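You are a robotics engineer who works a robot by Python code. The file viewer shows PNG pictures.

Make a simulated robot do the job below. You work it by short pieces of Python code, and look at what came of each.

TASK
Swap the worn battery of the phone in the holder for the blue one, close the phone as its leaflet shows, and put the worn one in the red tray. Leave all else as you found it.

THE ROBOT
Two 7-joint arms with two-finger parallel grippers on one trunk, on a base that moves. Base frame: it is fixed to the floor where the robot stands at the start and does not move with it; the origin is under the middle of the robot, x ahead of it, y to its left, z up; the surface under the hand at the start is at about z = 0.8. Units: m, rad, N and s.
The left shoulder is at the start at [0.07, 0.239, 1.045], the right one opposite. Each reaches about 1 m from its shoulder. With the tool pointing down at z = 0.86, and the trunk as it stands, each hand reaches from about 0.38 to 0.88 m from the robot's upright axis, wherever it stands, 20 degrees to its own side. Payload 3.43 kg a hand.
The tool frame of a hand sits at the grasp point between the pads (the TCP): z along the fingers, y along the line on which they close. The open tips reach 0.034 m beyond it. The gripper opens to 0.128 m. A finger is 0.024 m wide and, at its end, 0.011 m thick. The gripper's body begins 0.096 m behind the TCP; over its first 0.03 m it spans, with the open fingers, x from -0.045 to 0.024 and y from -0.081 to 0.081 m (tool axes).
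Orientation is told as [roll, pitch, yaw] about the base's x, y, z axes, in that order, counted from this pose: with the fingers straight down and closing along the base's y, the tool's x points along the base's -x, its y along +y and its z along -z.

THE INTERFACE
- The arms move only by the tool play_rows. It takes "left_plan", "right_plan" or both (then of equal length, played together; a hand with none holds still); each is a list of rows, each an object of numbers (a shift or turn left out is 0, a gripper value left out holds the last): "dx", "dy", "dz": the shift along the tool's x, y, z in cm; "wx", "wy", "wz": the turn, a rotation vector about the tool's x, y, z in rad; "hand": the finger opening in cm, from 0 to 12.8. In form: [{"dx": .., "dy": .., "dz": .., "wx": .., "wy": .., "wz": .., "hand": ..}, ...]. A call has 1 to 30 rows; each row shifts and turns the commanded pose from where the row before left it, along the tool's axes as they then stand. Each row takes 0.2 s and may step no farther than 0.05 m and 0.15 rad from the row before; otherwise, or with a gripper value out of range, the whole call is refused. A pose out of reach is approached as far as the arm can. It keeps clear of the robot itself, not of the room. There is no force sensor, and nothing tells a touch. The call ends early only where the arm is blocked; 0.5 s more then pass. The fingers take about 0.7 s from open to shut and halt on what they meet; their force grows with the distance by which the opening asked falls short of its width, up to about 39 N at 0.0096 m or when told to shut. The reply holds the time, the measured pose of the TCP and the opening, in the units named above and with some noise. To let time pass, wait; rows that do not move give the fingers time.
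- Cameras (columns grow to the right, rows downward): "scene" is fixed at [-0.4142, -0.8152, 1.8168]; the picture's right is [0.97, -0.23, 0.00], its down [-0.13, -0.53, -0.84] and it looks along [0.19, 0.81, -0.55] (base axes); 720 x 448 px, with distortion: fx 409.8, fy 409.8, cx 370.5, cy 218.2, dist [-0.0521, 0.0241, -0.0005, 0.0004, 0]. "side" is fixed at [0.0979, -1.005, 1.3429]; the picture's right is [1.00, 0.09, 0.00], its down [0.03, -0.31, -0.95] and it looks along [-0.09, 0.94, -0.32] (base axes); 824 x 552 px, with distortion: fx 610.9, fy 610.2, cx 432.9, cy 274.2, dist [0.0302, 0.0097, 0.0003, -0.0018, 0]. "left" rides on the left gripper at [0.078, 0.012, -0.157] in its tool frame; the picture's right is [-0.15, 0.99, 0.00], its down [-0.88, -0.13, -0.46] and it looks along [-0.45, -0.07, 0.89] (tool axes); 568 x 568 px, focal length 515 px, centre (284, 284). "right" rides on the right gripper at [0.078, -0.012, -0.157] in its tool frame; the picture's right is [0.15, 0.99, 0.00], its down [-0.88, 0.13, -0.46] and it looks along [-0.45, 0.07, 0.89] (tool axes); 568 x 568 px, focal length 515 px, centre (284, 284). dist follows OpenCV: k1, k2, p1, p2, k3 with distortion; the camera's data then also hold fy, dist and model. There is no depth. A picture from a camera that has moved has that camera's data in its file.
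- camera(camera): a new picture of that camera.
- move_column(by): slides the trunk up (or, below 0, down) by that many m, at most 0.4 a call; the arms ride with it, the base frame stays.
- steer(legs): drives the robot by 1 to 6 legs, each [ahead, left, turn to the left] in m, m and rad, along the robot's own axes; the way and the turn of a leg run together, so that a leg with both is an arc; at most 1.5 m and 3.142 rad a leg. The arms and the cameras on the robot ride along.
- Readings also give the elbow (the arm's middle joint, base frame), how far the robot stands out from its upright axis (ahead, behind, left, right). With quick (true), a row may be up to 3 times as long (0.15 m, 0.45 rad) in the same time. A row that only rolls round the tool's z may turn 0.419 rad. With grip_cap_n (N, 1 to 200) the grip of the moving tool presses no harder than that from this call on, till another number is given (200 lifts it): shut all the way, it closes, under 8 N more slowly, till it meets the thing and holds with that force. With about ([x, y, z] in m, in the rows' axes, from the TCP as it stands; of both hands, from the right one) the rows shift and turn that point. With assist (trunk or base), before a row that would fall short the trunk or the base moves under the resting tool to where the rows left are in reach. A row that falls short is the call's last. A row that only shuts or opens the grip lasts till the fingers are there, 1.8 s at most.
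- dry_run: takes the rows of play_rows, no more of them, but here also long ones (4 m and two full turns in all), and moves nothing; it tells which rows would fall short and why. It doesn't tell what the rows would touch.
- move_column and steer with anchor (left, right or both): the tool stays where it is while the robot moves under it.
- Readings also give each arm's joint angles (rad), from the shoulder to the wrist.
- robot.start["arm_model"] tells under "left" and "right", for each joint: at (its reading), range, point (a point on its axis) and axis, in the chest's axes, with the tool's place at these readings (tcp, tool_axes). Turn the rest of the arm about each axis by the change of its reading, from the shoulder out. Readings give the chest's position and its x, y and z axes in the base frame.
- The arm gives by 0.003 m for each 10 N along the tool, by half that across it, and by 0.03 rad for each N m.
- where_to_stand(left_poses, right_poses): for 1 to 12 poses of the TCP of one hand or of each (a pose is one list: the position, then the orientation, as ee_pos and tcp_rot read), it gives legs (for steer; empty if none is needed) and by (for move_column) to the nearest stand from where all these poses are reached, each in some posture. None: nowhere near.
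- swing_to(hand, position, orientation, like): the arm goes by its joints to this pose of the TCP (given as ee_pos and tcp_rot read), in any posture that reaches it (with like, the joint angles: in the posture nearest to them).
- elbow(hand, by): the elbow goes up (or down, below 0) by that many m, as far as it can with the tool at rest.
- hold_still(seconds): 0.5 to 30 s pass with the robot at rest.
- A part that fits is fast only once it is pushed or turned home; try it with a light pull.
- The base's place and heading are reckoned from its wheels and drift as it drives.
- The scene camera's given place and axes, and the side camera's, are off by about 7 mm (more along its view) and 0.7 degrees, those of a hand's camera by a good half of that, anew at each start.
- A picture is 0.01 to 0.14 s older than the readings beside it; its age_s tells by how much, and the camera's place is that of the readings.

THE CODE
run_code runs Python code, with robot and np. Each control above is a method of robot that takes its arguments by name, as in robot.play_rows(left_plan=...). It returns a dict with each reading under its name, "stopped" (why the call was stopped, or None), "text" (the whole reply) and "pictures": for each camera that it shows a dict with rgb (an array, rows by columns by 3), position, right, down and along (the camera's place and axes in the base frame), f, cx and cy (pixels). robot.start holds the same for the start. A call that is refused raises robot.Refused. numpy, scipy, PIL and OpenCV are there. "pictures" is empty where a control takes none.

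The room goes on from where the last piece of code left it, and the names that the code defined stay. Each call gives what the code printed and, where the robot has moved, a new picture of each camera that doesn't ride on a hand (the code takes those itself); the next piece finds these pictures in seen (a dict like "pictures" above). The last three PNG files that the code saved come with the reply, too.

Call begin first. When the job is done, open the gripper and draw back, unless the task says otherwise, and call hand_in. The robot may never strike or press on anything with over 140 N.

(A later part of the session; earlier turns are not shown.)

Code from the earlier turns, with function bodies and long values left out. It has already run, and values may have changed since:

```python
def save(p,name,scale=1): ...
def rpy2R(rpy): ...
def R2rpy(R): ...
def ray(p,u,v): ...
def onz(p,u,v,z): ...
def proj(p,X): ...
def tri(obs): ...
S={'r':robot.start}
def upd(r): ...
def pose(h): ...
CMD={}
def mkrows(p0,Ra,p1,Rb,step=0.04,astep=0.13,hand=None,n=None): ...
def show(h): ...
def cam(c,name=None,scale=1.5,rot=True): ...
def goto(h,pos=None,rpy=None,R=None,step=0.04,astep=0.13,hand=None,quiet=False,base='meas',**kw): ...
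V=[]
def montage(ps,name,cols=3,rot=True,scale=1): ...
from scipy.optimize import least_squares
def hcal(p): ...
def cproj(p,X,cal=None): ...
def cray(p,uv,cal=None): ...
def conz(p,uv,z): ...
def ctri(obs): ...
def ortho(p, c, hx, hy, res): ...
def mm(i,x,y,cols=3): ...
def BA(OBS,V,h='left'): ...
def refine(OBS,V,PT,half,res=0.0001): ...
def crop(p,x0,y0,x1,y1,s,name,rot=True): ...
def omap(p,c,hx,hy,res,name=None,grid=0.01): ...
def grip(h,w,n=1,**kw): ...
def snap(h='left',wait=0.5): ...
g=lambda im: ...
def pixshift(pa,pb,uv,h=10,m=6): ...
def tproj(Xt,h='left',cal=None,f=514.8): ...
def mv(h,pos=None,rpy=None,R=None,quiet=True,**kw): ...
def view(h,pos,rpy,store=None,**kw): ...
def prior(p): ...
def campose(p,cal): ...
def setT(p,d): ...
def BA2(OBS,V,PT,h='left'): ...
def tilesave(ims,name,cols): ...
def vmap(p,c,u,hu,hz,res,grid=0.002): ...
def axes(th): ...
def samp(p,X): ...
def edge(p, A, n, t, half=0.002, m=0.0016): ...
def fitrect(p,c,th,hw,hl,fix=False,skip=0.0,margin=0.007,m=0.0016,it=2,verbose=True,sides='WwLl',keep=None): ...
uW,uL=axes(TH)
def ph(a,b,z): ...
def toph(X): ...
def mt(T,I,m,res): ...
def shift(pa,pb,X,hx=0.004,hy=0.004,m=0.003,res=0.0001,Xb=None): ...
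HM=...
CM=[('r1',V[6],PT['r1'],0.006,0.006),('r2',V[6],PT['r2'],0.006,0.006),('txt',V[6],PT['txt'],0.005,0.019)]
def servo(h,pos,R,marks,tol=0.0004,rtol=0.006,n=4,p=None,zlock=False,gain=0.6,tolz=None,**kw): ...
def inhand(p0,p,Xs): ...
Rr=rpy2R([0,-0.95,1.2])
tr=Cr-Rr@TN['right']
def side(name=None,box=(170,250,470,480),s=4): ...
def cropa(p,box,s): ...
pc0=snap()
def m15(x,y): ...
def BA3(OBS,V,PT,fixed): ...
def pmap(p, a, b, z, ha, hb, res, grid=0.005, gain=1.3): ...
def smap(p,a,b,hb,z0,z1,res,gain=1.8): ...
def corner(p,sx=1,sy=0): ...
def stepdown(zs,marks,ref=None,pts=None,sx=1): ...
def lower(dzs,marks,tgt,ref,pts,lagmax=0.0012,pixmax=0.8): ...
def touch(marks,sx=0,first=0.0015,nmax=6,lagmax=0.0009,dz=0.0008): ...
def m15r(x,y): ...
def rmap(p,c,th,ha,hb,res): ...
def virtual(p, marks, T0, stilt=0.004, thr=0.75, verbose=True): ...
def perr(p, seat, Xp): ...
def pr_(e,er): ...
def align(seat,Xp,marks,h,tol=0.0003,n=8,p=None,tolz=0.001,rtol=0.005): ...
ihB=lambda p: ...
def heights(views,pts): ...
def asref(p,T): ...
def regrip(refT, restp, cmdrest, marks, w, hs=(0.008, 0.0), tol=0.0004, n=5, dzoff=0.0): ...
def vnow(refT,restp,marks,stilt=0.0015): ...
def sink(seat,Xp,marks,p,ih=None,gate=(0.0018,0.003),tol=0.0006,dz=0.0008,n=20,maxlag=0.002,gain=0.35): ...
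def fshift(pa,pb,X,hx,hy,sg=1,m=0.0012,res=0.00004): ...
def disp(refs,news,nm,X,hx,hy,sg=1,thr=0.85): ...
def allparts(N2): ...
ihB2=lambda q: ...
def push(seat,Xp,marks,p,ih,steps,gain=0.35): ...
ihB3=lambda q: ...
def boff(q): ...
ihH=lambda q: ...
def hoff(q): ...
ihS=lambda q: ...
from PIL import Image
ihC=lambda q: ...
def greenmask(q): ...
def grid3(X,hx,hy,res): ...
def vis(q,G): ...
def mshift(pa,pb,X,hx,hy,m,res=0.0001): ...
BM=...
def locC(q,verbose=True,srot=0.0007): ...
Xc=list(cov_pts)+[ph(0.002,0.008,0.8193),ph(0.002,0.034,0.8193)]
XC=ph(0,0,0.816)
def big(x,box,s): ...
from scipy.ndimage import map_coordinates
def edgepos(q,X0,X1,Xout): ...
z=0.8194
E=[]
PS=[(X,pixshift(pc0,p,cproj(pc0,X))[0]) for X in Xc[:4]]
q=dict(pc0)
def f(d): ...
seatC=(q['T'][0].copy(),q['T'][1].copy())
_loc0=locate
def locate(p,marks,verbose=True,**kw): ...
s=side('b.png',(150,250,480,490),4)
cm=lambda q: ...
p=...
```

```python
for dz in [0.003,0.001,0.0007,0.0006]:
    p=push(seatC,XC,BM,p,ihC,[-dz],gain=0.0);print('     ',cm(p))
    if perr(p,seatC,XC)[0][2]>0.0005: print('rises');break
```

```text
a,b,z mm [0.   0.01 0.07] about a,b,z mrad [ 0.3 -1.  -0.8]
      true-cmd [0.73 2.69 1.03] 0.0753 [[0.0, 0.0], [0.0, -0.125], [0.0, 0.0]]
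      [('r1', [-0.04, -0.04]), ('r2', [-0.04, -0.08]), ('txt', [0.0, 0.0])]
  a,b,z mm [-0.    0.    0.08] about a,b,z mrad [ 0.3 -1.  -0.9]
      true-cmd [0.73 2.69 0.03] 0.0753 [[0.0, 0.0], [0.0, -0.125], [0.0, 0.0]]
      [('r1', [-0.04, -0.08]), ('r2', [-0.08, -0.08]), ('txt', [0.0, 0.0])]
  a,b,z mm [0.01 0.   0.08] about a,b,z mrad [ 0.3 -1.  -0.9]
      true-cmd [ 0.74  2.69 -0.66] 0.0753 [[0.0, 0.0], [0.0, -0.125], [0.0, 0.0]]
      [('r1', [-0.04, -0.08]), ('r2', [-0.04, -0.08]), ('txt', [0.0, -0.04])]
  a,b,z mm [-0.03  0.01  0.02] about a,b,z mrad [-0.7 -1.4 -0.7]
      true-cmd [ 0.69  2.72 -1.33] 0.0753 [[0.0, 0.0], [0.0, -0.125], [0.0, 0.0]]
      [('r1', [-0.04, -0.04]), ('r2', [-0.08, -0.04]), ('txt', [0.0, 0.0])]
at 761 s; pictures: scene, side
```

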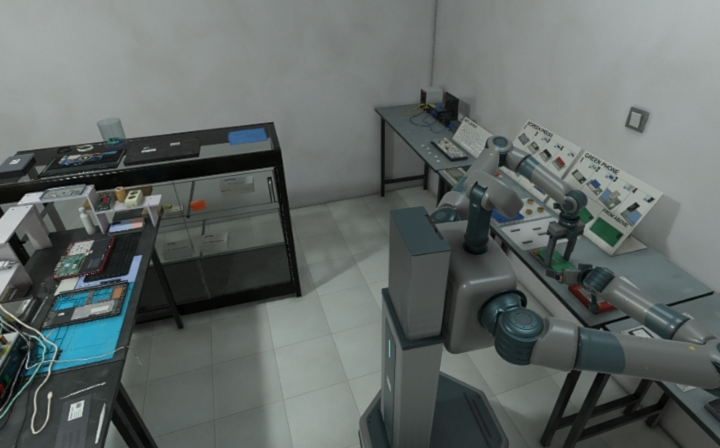

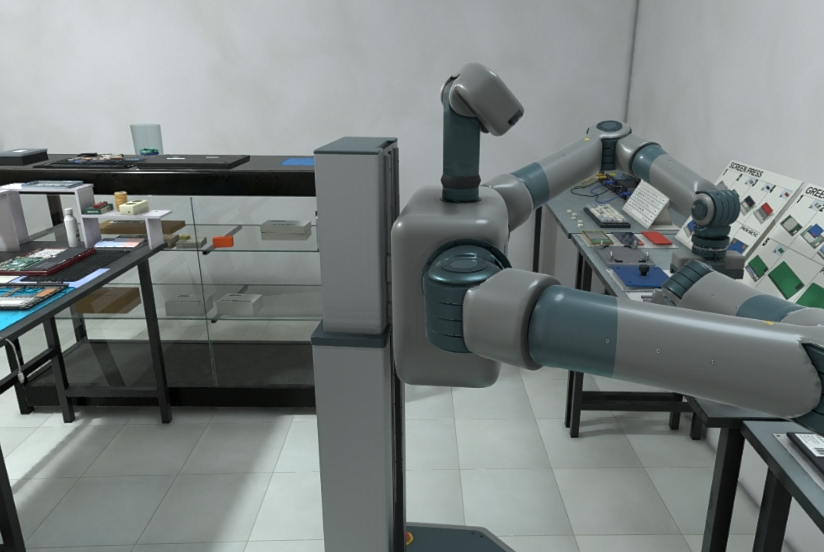

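```python
p=push(seatC,XC,BM,p,ihC,[-0.0006],gain=0.0);print('     ',cm(p))
if perr(p,seatC,XC)[0][2]<0.0003:
    p=push(seatC,XC,BM,p,ihC,[0.0035],gain=0.0);print('     ',cm(p))
```

```text
a,b,z mm [-0.03  0.    0.02] about a,b,z mrad [-0.7 -1.4 -0.7]
      true-cmd [ 0.68  2.72 -1.93] 0.0753 [[0.0, 0.0], [0.0, -0.125], [0.0, 0.0]]
      [('r1', [-0.04, -0.04]), ('r2', [-0.08, -0.04]), ('txt', [0.0, 0.0])]
  a,b,z mm [0.01 0.01 0.05] about a,b,z mrad [-0.  -1.  -0.9]
      true-cmd [0.73 2.7  1.6 ] 0.0753 [[0.0, 0.0], [-0.125, -0.125], [0.0, 0.0]]
      [('r1', [-0.04, -0.04]), ('r2', [-0.08, -0.04]), ('txt', [0.0, 0.0])]
at 763 s; pictures: scene, side
```

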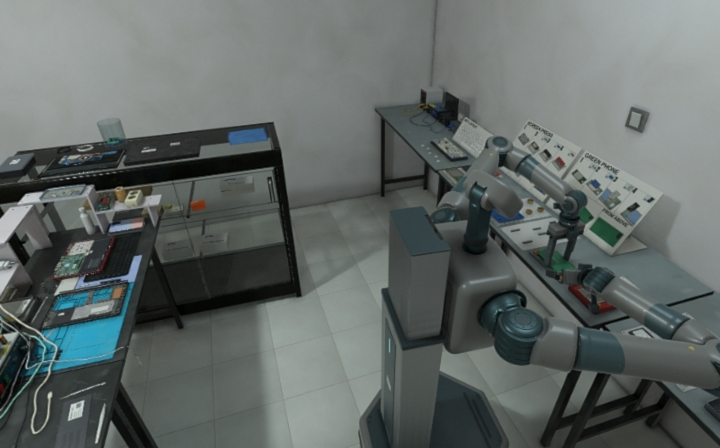

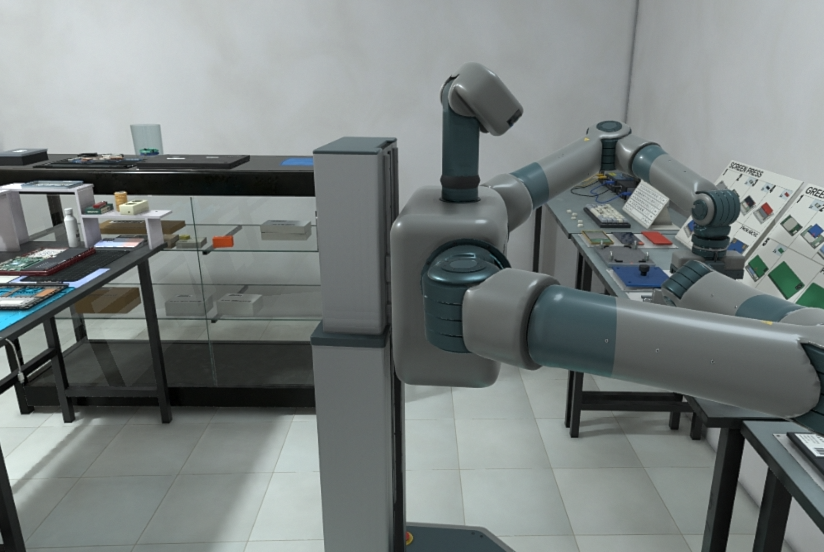

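```python
grip('left',9.0)
mv('left',CMD['left'][0]+[0,0,0.012],step=0.003)
mv('left',CMD['left'][0]+[0,0,0.03],step=0.015,hand=12.8)
mv('right',tr+[-0.02,-0.06,0.04],R=Rr)
F=[]
for ref in (V[6],V[1]):
    mv('left',ref['cp'],R=ref['cR'],step=0.03)
    q=snap();
    try:
        _loc0(q,[(m[0],ref)+tuple(m[2:]) for m in HM])
        print([(m[0],(shift(ref,q,m[2],m[3],m[4],0.001,res=0.00004)[0]*1000).round(2).tolist()) for m in CM])
    except Exception as e: print(e)
    F.append(q)
montage([V[6],F[0],V[1],F[1]],'a.png',2)
Image.fromarray(np.vstack([vmap(x,ph(-0.038,0,0.815),-uL,0.085,0.01,0.0001) for x in (V[1],F[1])]).astype(np.uint8)).save('b.png')
```

```text
Traceback (most recent call last):
  File "code107", line 7, in <module>
    mv('left',ref['cp'],R=ref['cR'],step=0.03)
              ~~~^^^^^^
KeyError: 'cp'
at 767 s; pictures: scene, side
```

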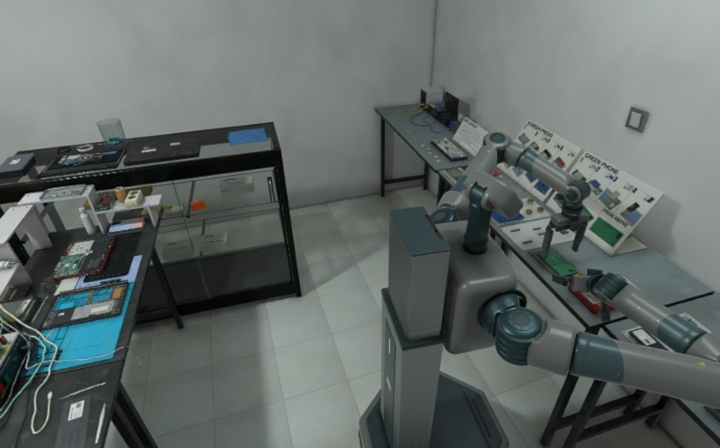

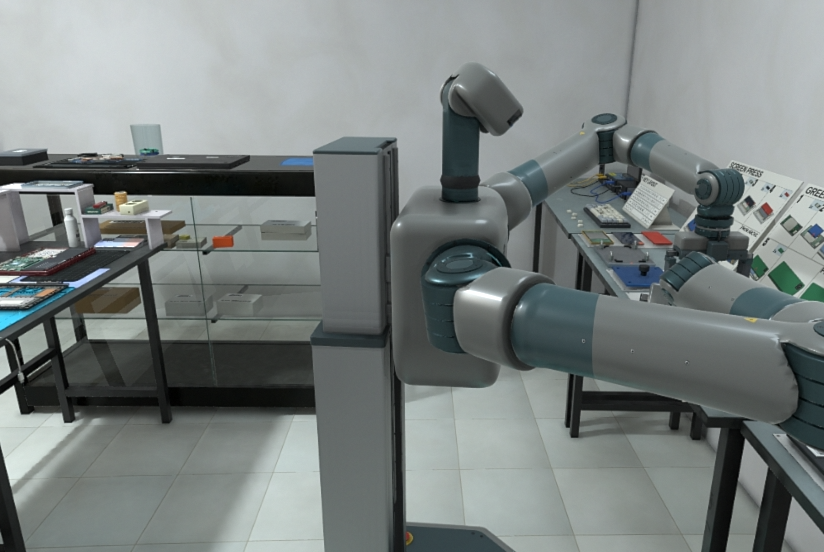

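```python
for i,v in enumerate(V): print(i,v['tp'].round(4),R2rpy(v['tR']).round(3),v.get('w'))
print(CMD['left'][0],CMD['right'][0])
```

```text
0 [0.5397 0.2275 0.9322] [0.005 0.151 0.004] None
1 [0.5192 0.2515 0.9005] [-0.006 -0.349  0.004] None
2 [0.5508 0.2292 0.9269] [-0.005  0.     0.798] None
3 [0.5516 0.2003 0.9325] [ 0.006 -0.004  1.57 ] None
4 [0.548  0.2584 0.8782] [-0.002  0.     1.57 ] None
5 [0.5514 0.2529 0.9294] [-0.001  0.002 -0.799] None
6 [0.5503 0.2797 0.9505] [ 0.002 -0.002 -1.57 ] None
7 [0.5494 0.2309 0.8778] [-1.000e-03 -0.000e+00 -1.575e+00] None
8 [0.5515 0.269  0.8912] [-0.45   0.    -1.569] None
[0.54520313 0.22649935 0.88879561] [0.46153151 0.0156633  0.92712216]
at 767 s; pictures: none, as the robot has not moved
```

```python
F=[]
for ref in (V[6],V[1]):
    mv('left',ref['tp']-[0,0.0015,0.001],R=ref['tR'],step=0.03)
    q=snap();
    try:
        _loc0(q,[(m[0],ref)+tuple(m[2:]) for m in HM])
        print([(m[0],(shift(ref,q,m[2],m[3],m[4],0.001,res=0.00004)[0]*1000).round(2).tolist()) for m in CM])
    except Exception as e: print(e)
    F.append(q)
montage([V[6],F[0],V[1],F[1]],'a.png',2)
Image.fromarray(np.vstack([vmap(x,ph(-0.038,0,0.815),-uL,0.085,0.01,0.0001) for x in (V[1],F[1])]).astype(np.uint8)).save('b.png')
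```

```text
marks 14 med px 0.02 max 0.22 D [-0.6  1.  -0.3  0.2  0.   0.8] tcp [0.5517 0.2803 0.9503] rpy [-2.50e-03 -1.50e-03 -1.57e+00]
[('r1', [0.08, 0.04]), ('r2', [0.04, 0.0]), ('txt', [-0.04, 0.04])]
 marks 13 med px 0.02 max 1.41 D [-0.1  0.1 -0.  -0.  -0.3 -0.7] tcp [0.5198 0.2531 0.8997] rpy [-0.0049 -0.3449  0.0019]
[('r1', [0.16, 0.2]), ('r2', [0.16, 0.12]), ('txt', [0.04, 0.0])]
at 772 s; pictures: scene, side, a.png, b.png
```

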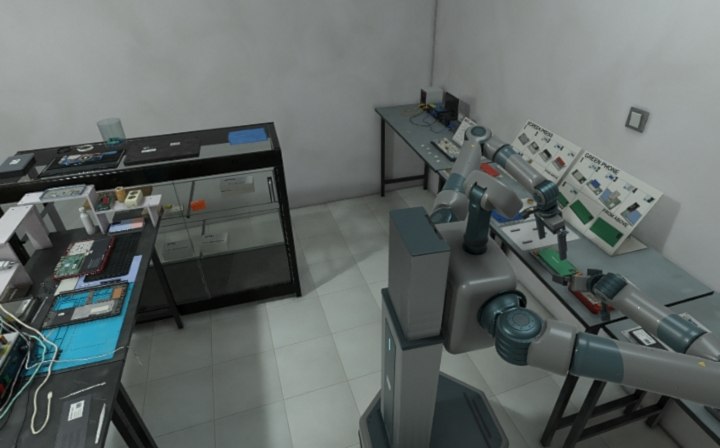

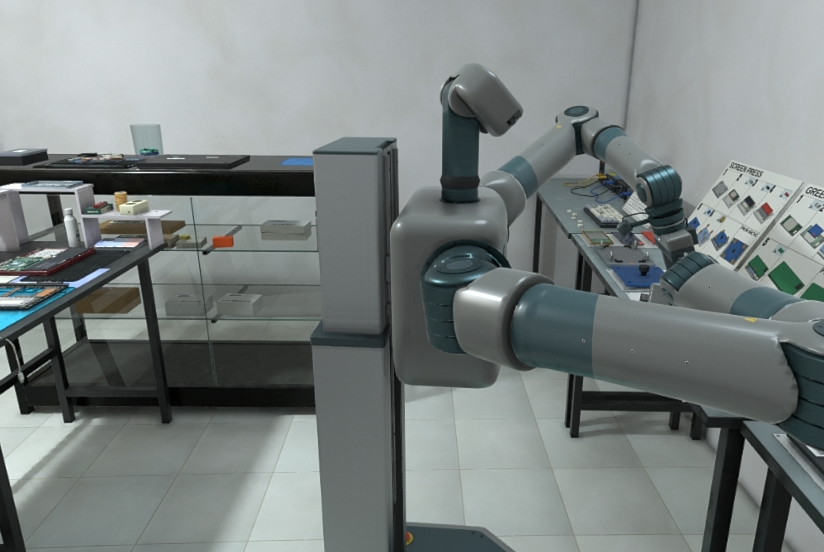

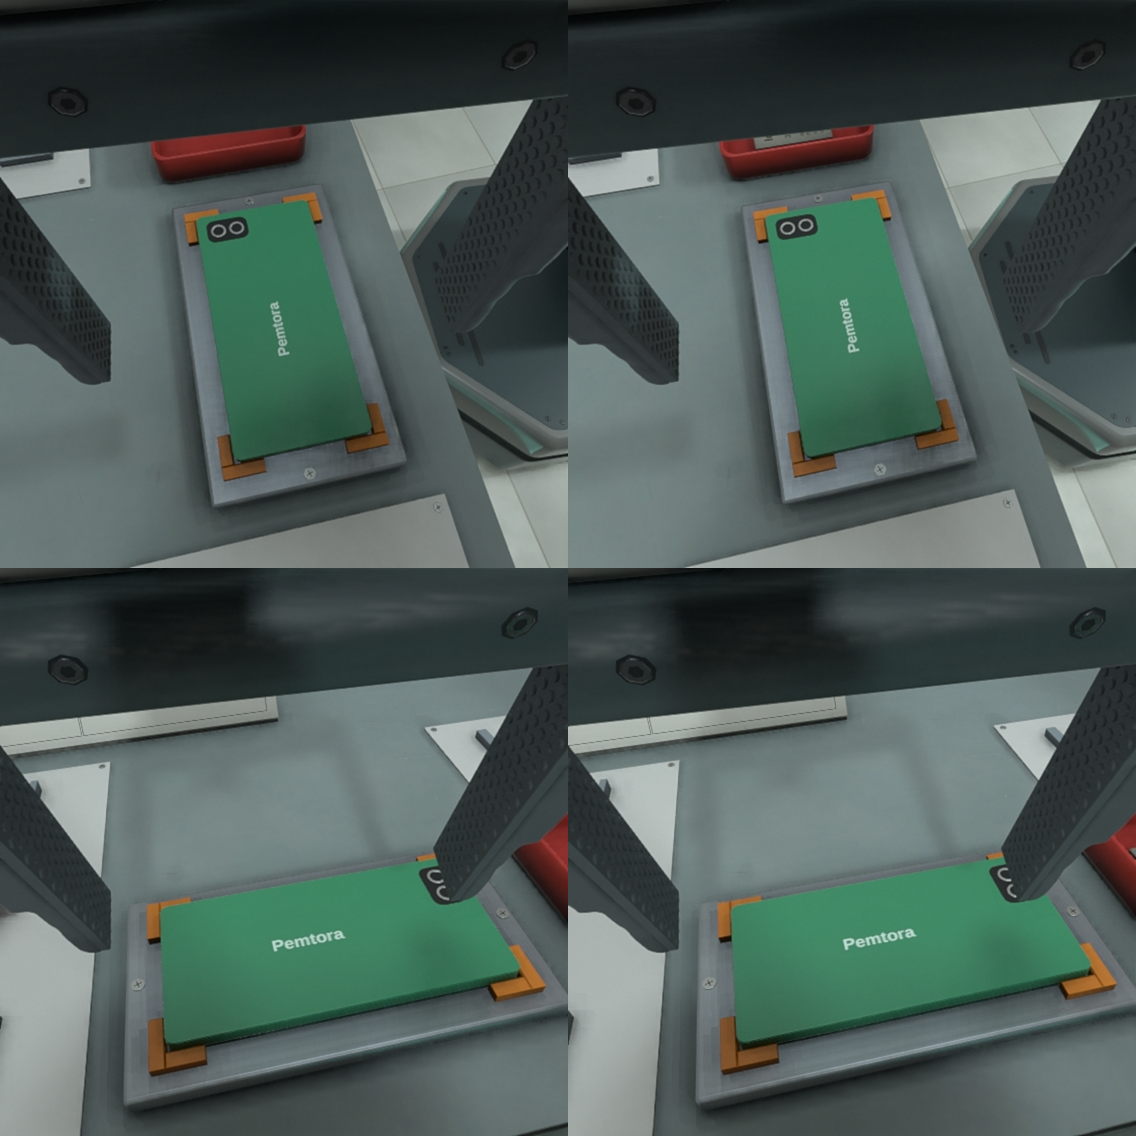

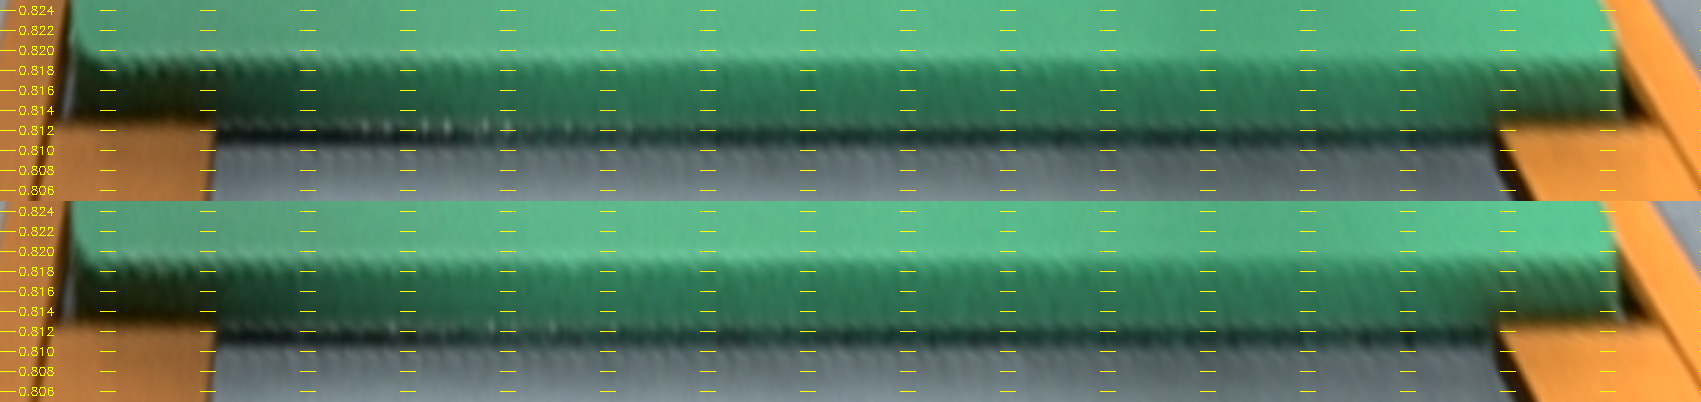

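```python
mv('left',[0.50,0.27,0.99],[0,0,0],step=0.035)
mv('left',[0.448,0.53,0.985],[0,0,0],step=0.04)
p0,Ra=CMD['right']
p1=p0+[0.03,0,0.10]
rows=mkrows(p0,Ra,p1,Ra,0.035,0.13,None)+mkrows(p1,Ra,np.array([0.60,-0.024,1.03]),rpy2R([0,0,0]),0.035,0.13,None)
print(len(rows));print(robot.dry_run(right_plan=rows[:30])['text'])
print(S['r']['text'])
```

```text
15
every row is in reach
t: 775.6
left_ee_pos: [0.4479, 0.5332, 0.9855]
left_tcp_rot: [0.002, -0.002, 0.0]
left_grip_width: 0.1282
left_joint angles: [2.48, 1.384, -2.107, 1.881, 1.827, -1.864, 0.492]
left_elbow: [0.1509, 0.6534, 1.1215]
right_ee_pos: [0.4595, 0.0129, 0.9222]
right_tcp_rot: [-0.001, -0.953, 1.201]
right_grip_width: 0.1281
right_joint angles: [1.703, 0.737, -1.662, 2.471, -2.182, 0.73, -2.285]
right_elbow: [0.408, -0.5021, 1.0857]
left joints allow a turn about the tool's z of: [3.491, -2.443]
trunk travel left (down, up): [-0.524, 0.416]
robot x, y, heading: [0.0006, 0.0004, 0.001]
stands out: [0.542, 0.299, 0.731, 0.574]
chest position: [0.0042, 0.0004, 1.0435]
chest axes: [[1.0, -0.0001, -0.0032], [0.0, 1.0, -0.0009], [0.0032, 0.0009, 1.0]]
at 776 s; pictures: scene, side
```

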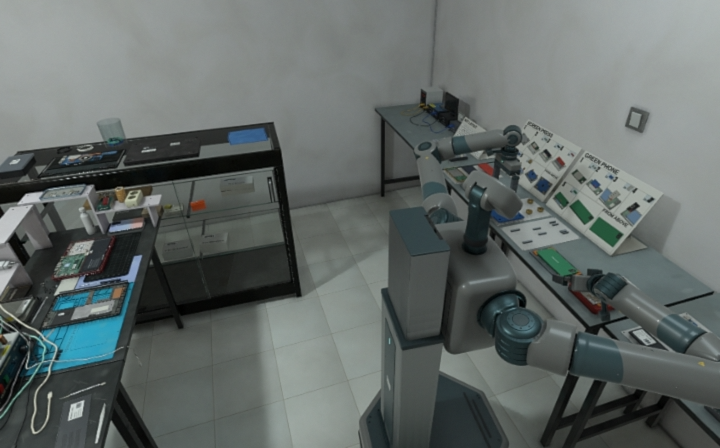

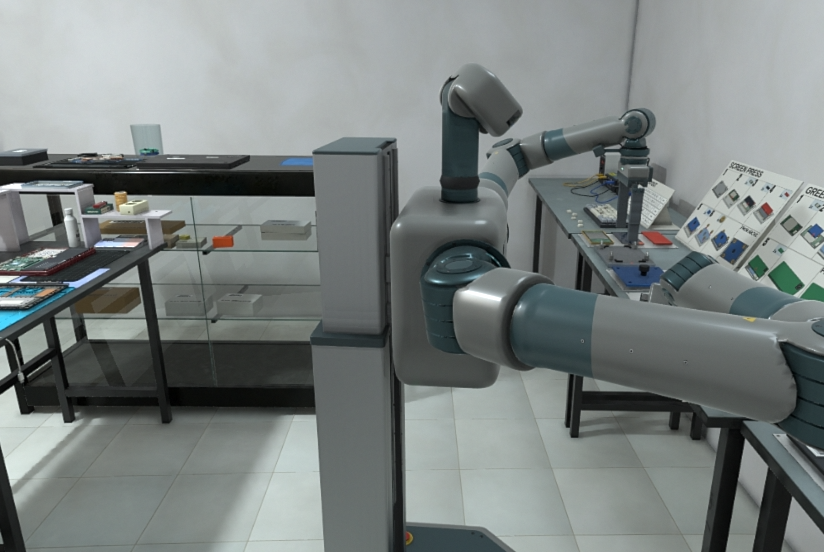

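```python
mv('right',p1,R=Ra,step=0.035)
mv('right',[0.60,-0.024,1.03],[0,0,0],step=0.035)
a=snap('right');b=snap('left')
montage([b,a],'a.png',2)
st=robot.start['pictures'];print(list(st))
now=robot.camera(camera='scene')['pictures']['scene']
Image.fromarray(np.hstack([np.array(Image.fromarray(x['rgb'][80:400,380:720]).resize((850,800),Image.LANCZOS)) for x in (st['scene'],now)])).save('b.png')
print(a['w'],b['w'],a['tp'],b['tp'])
```

```text
['scene', 'right', 'left', 'side']
0.1281 0.1282 [ 0.5962 -0.0247  1.0302] [0.4474 0.5334 0.9854]
at 781 s; pictures: scene, side, a.png, b.png
```

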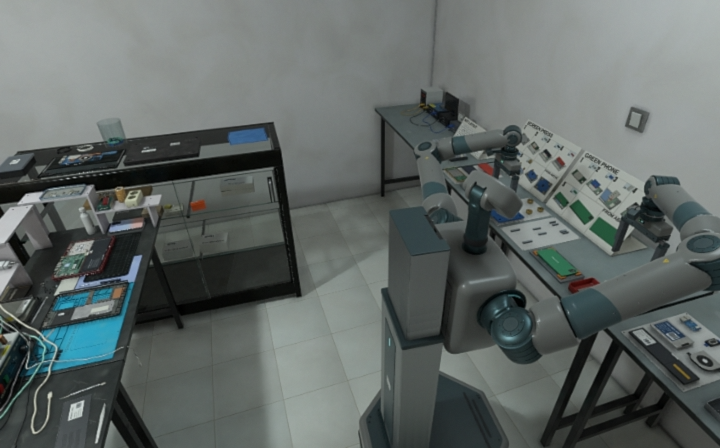

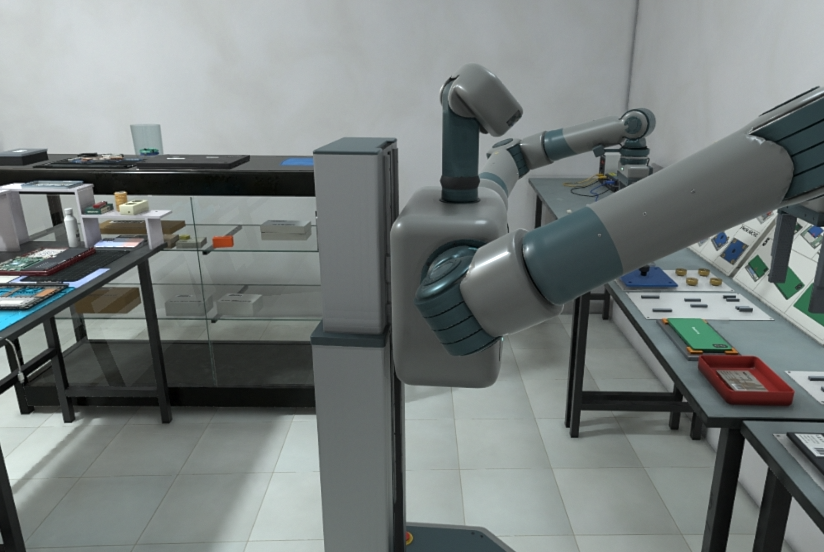

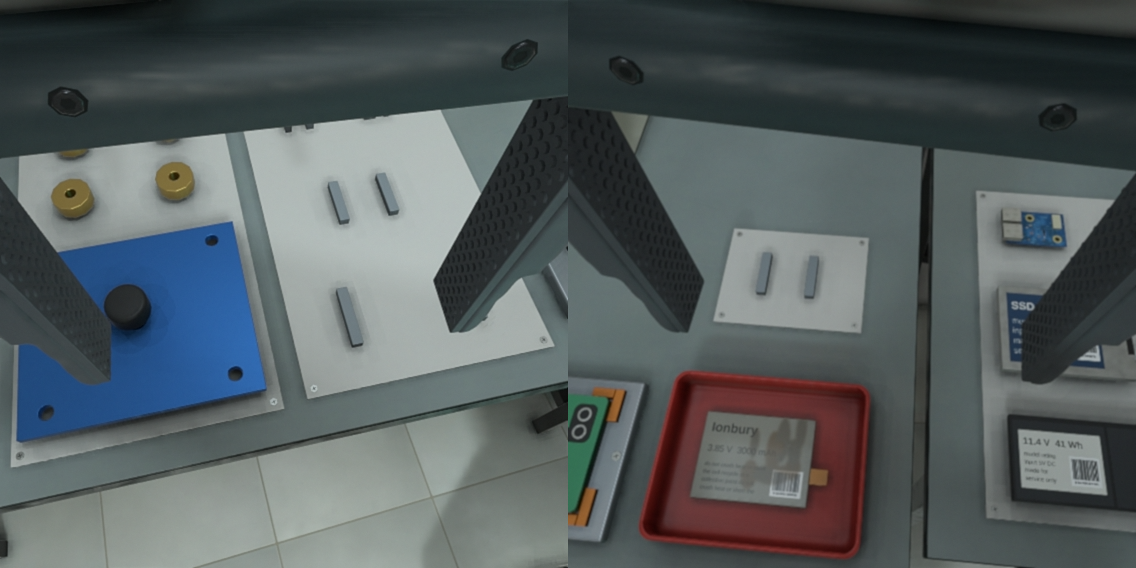

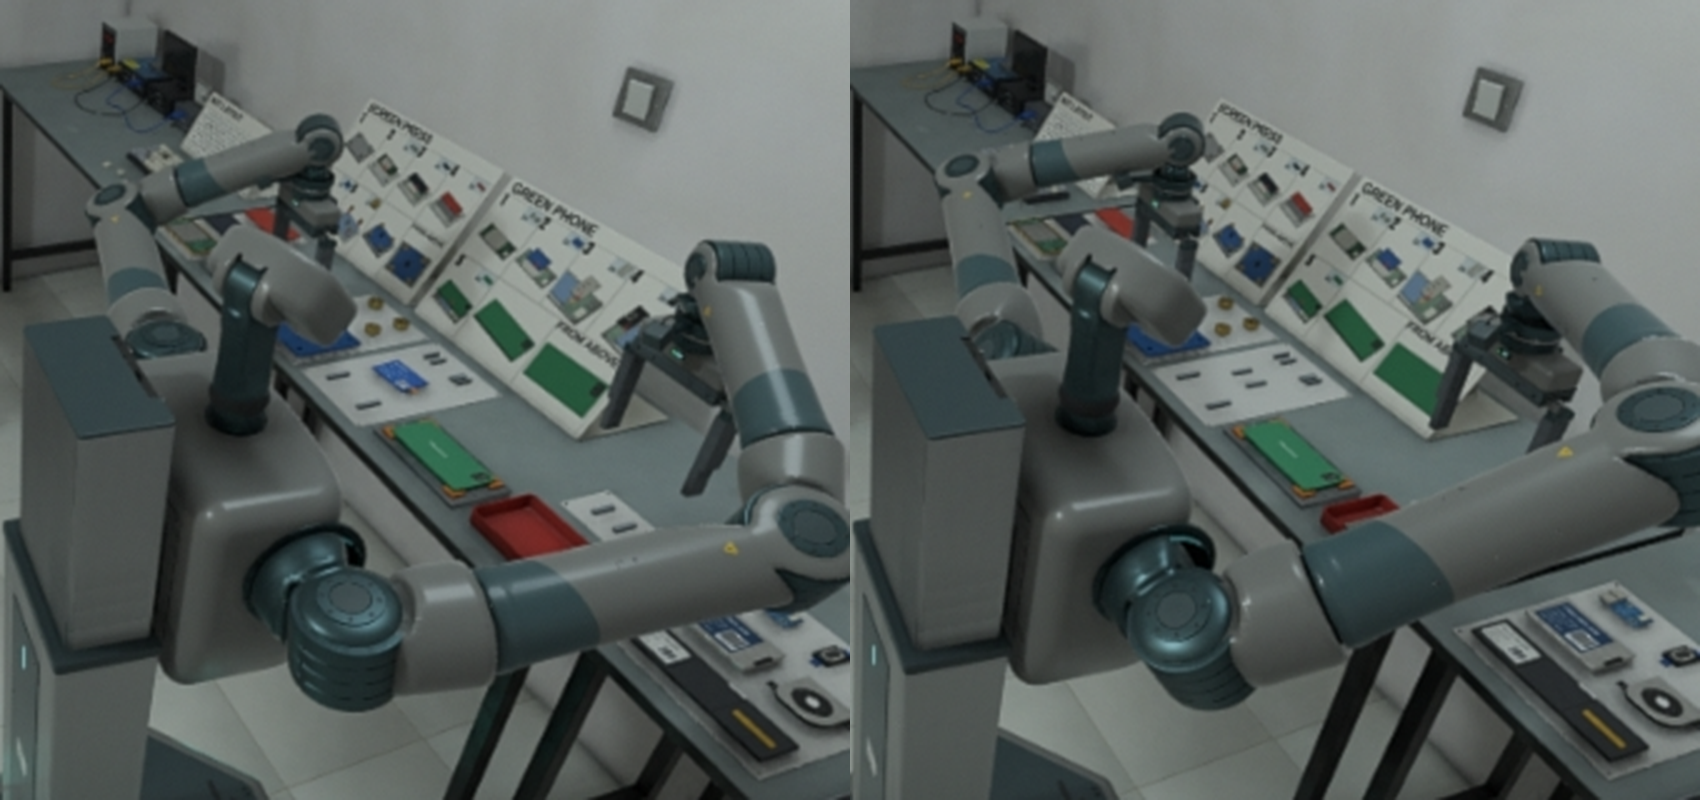

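Request:
hand_in()

```text
Handed in.
```

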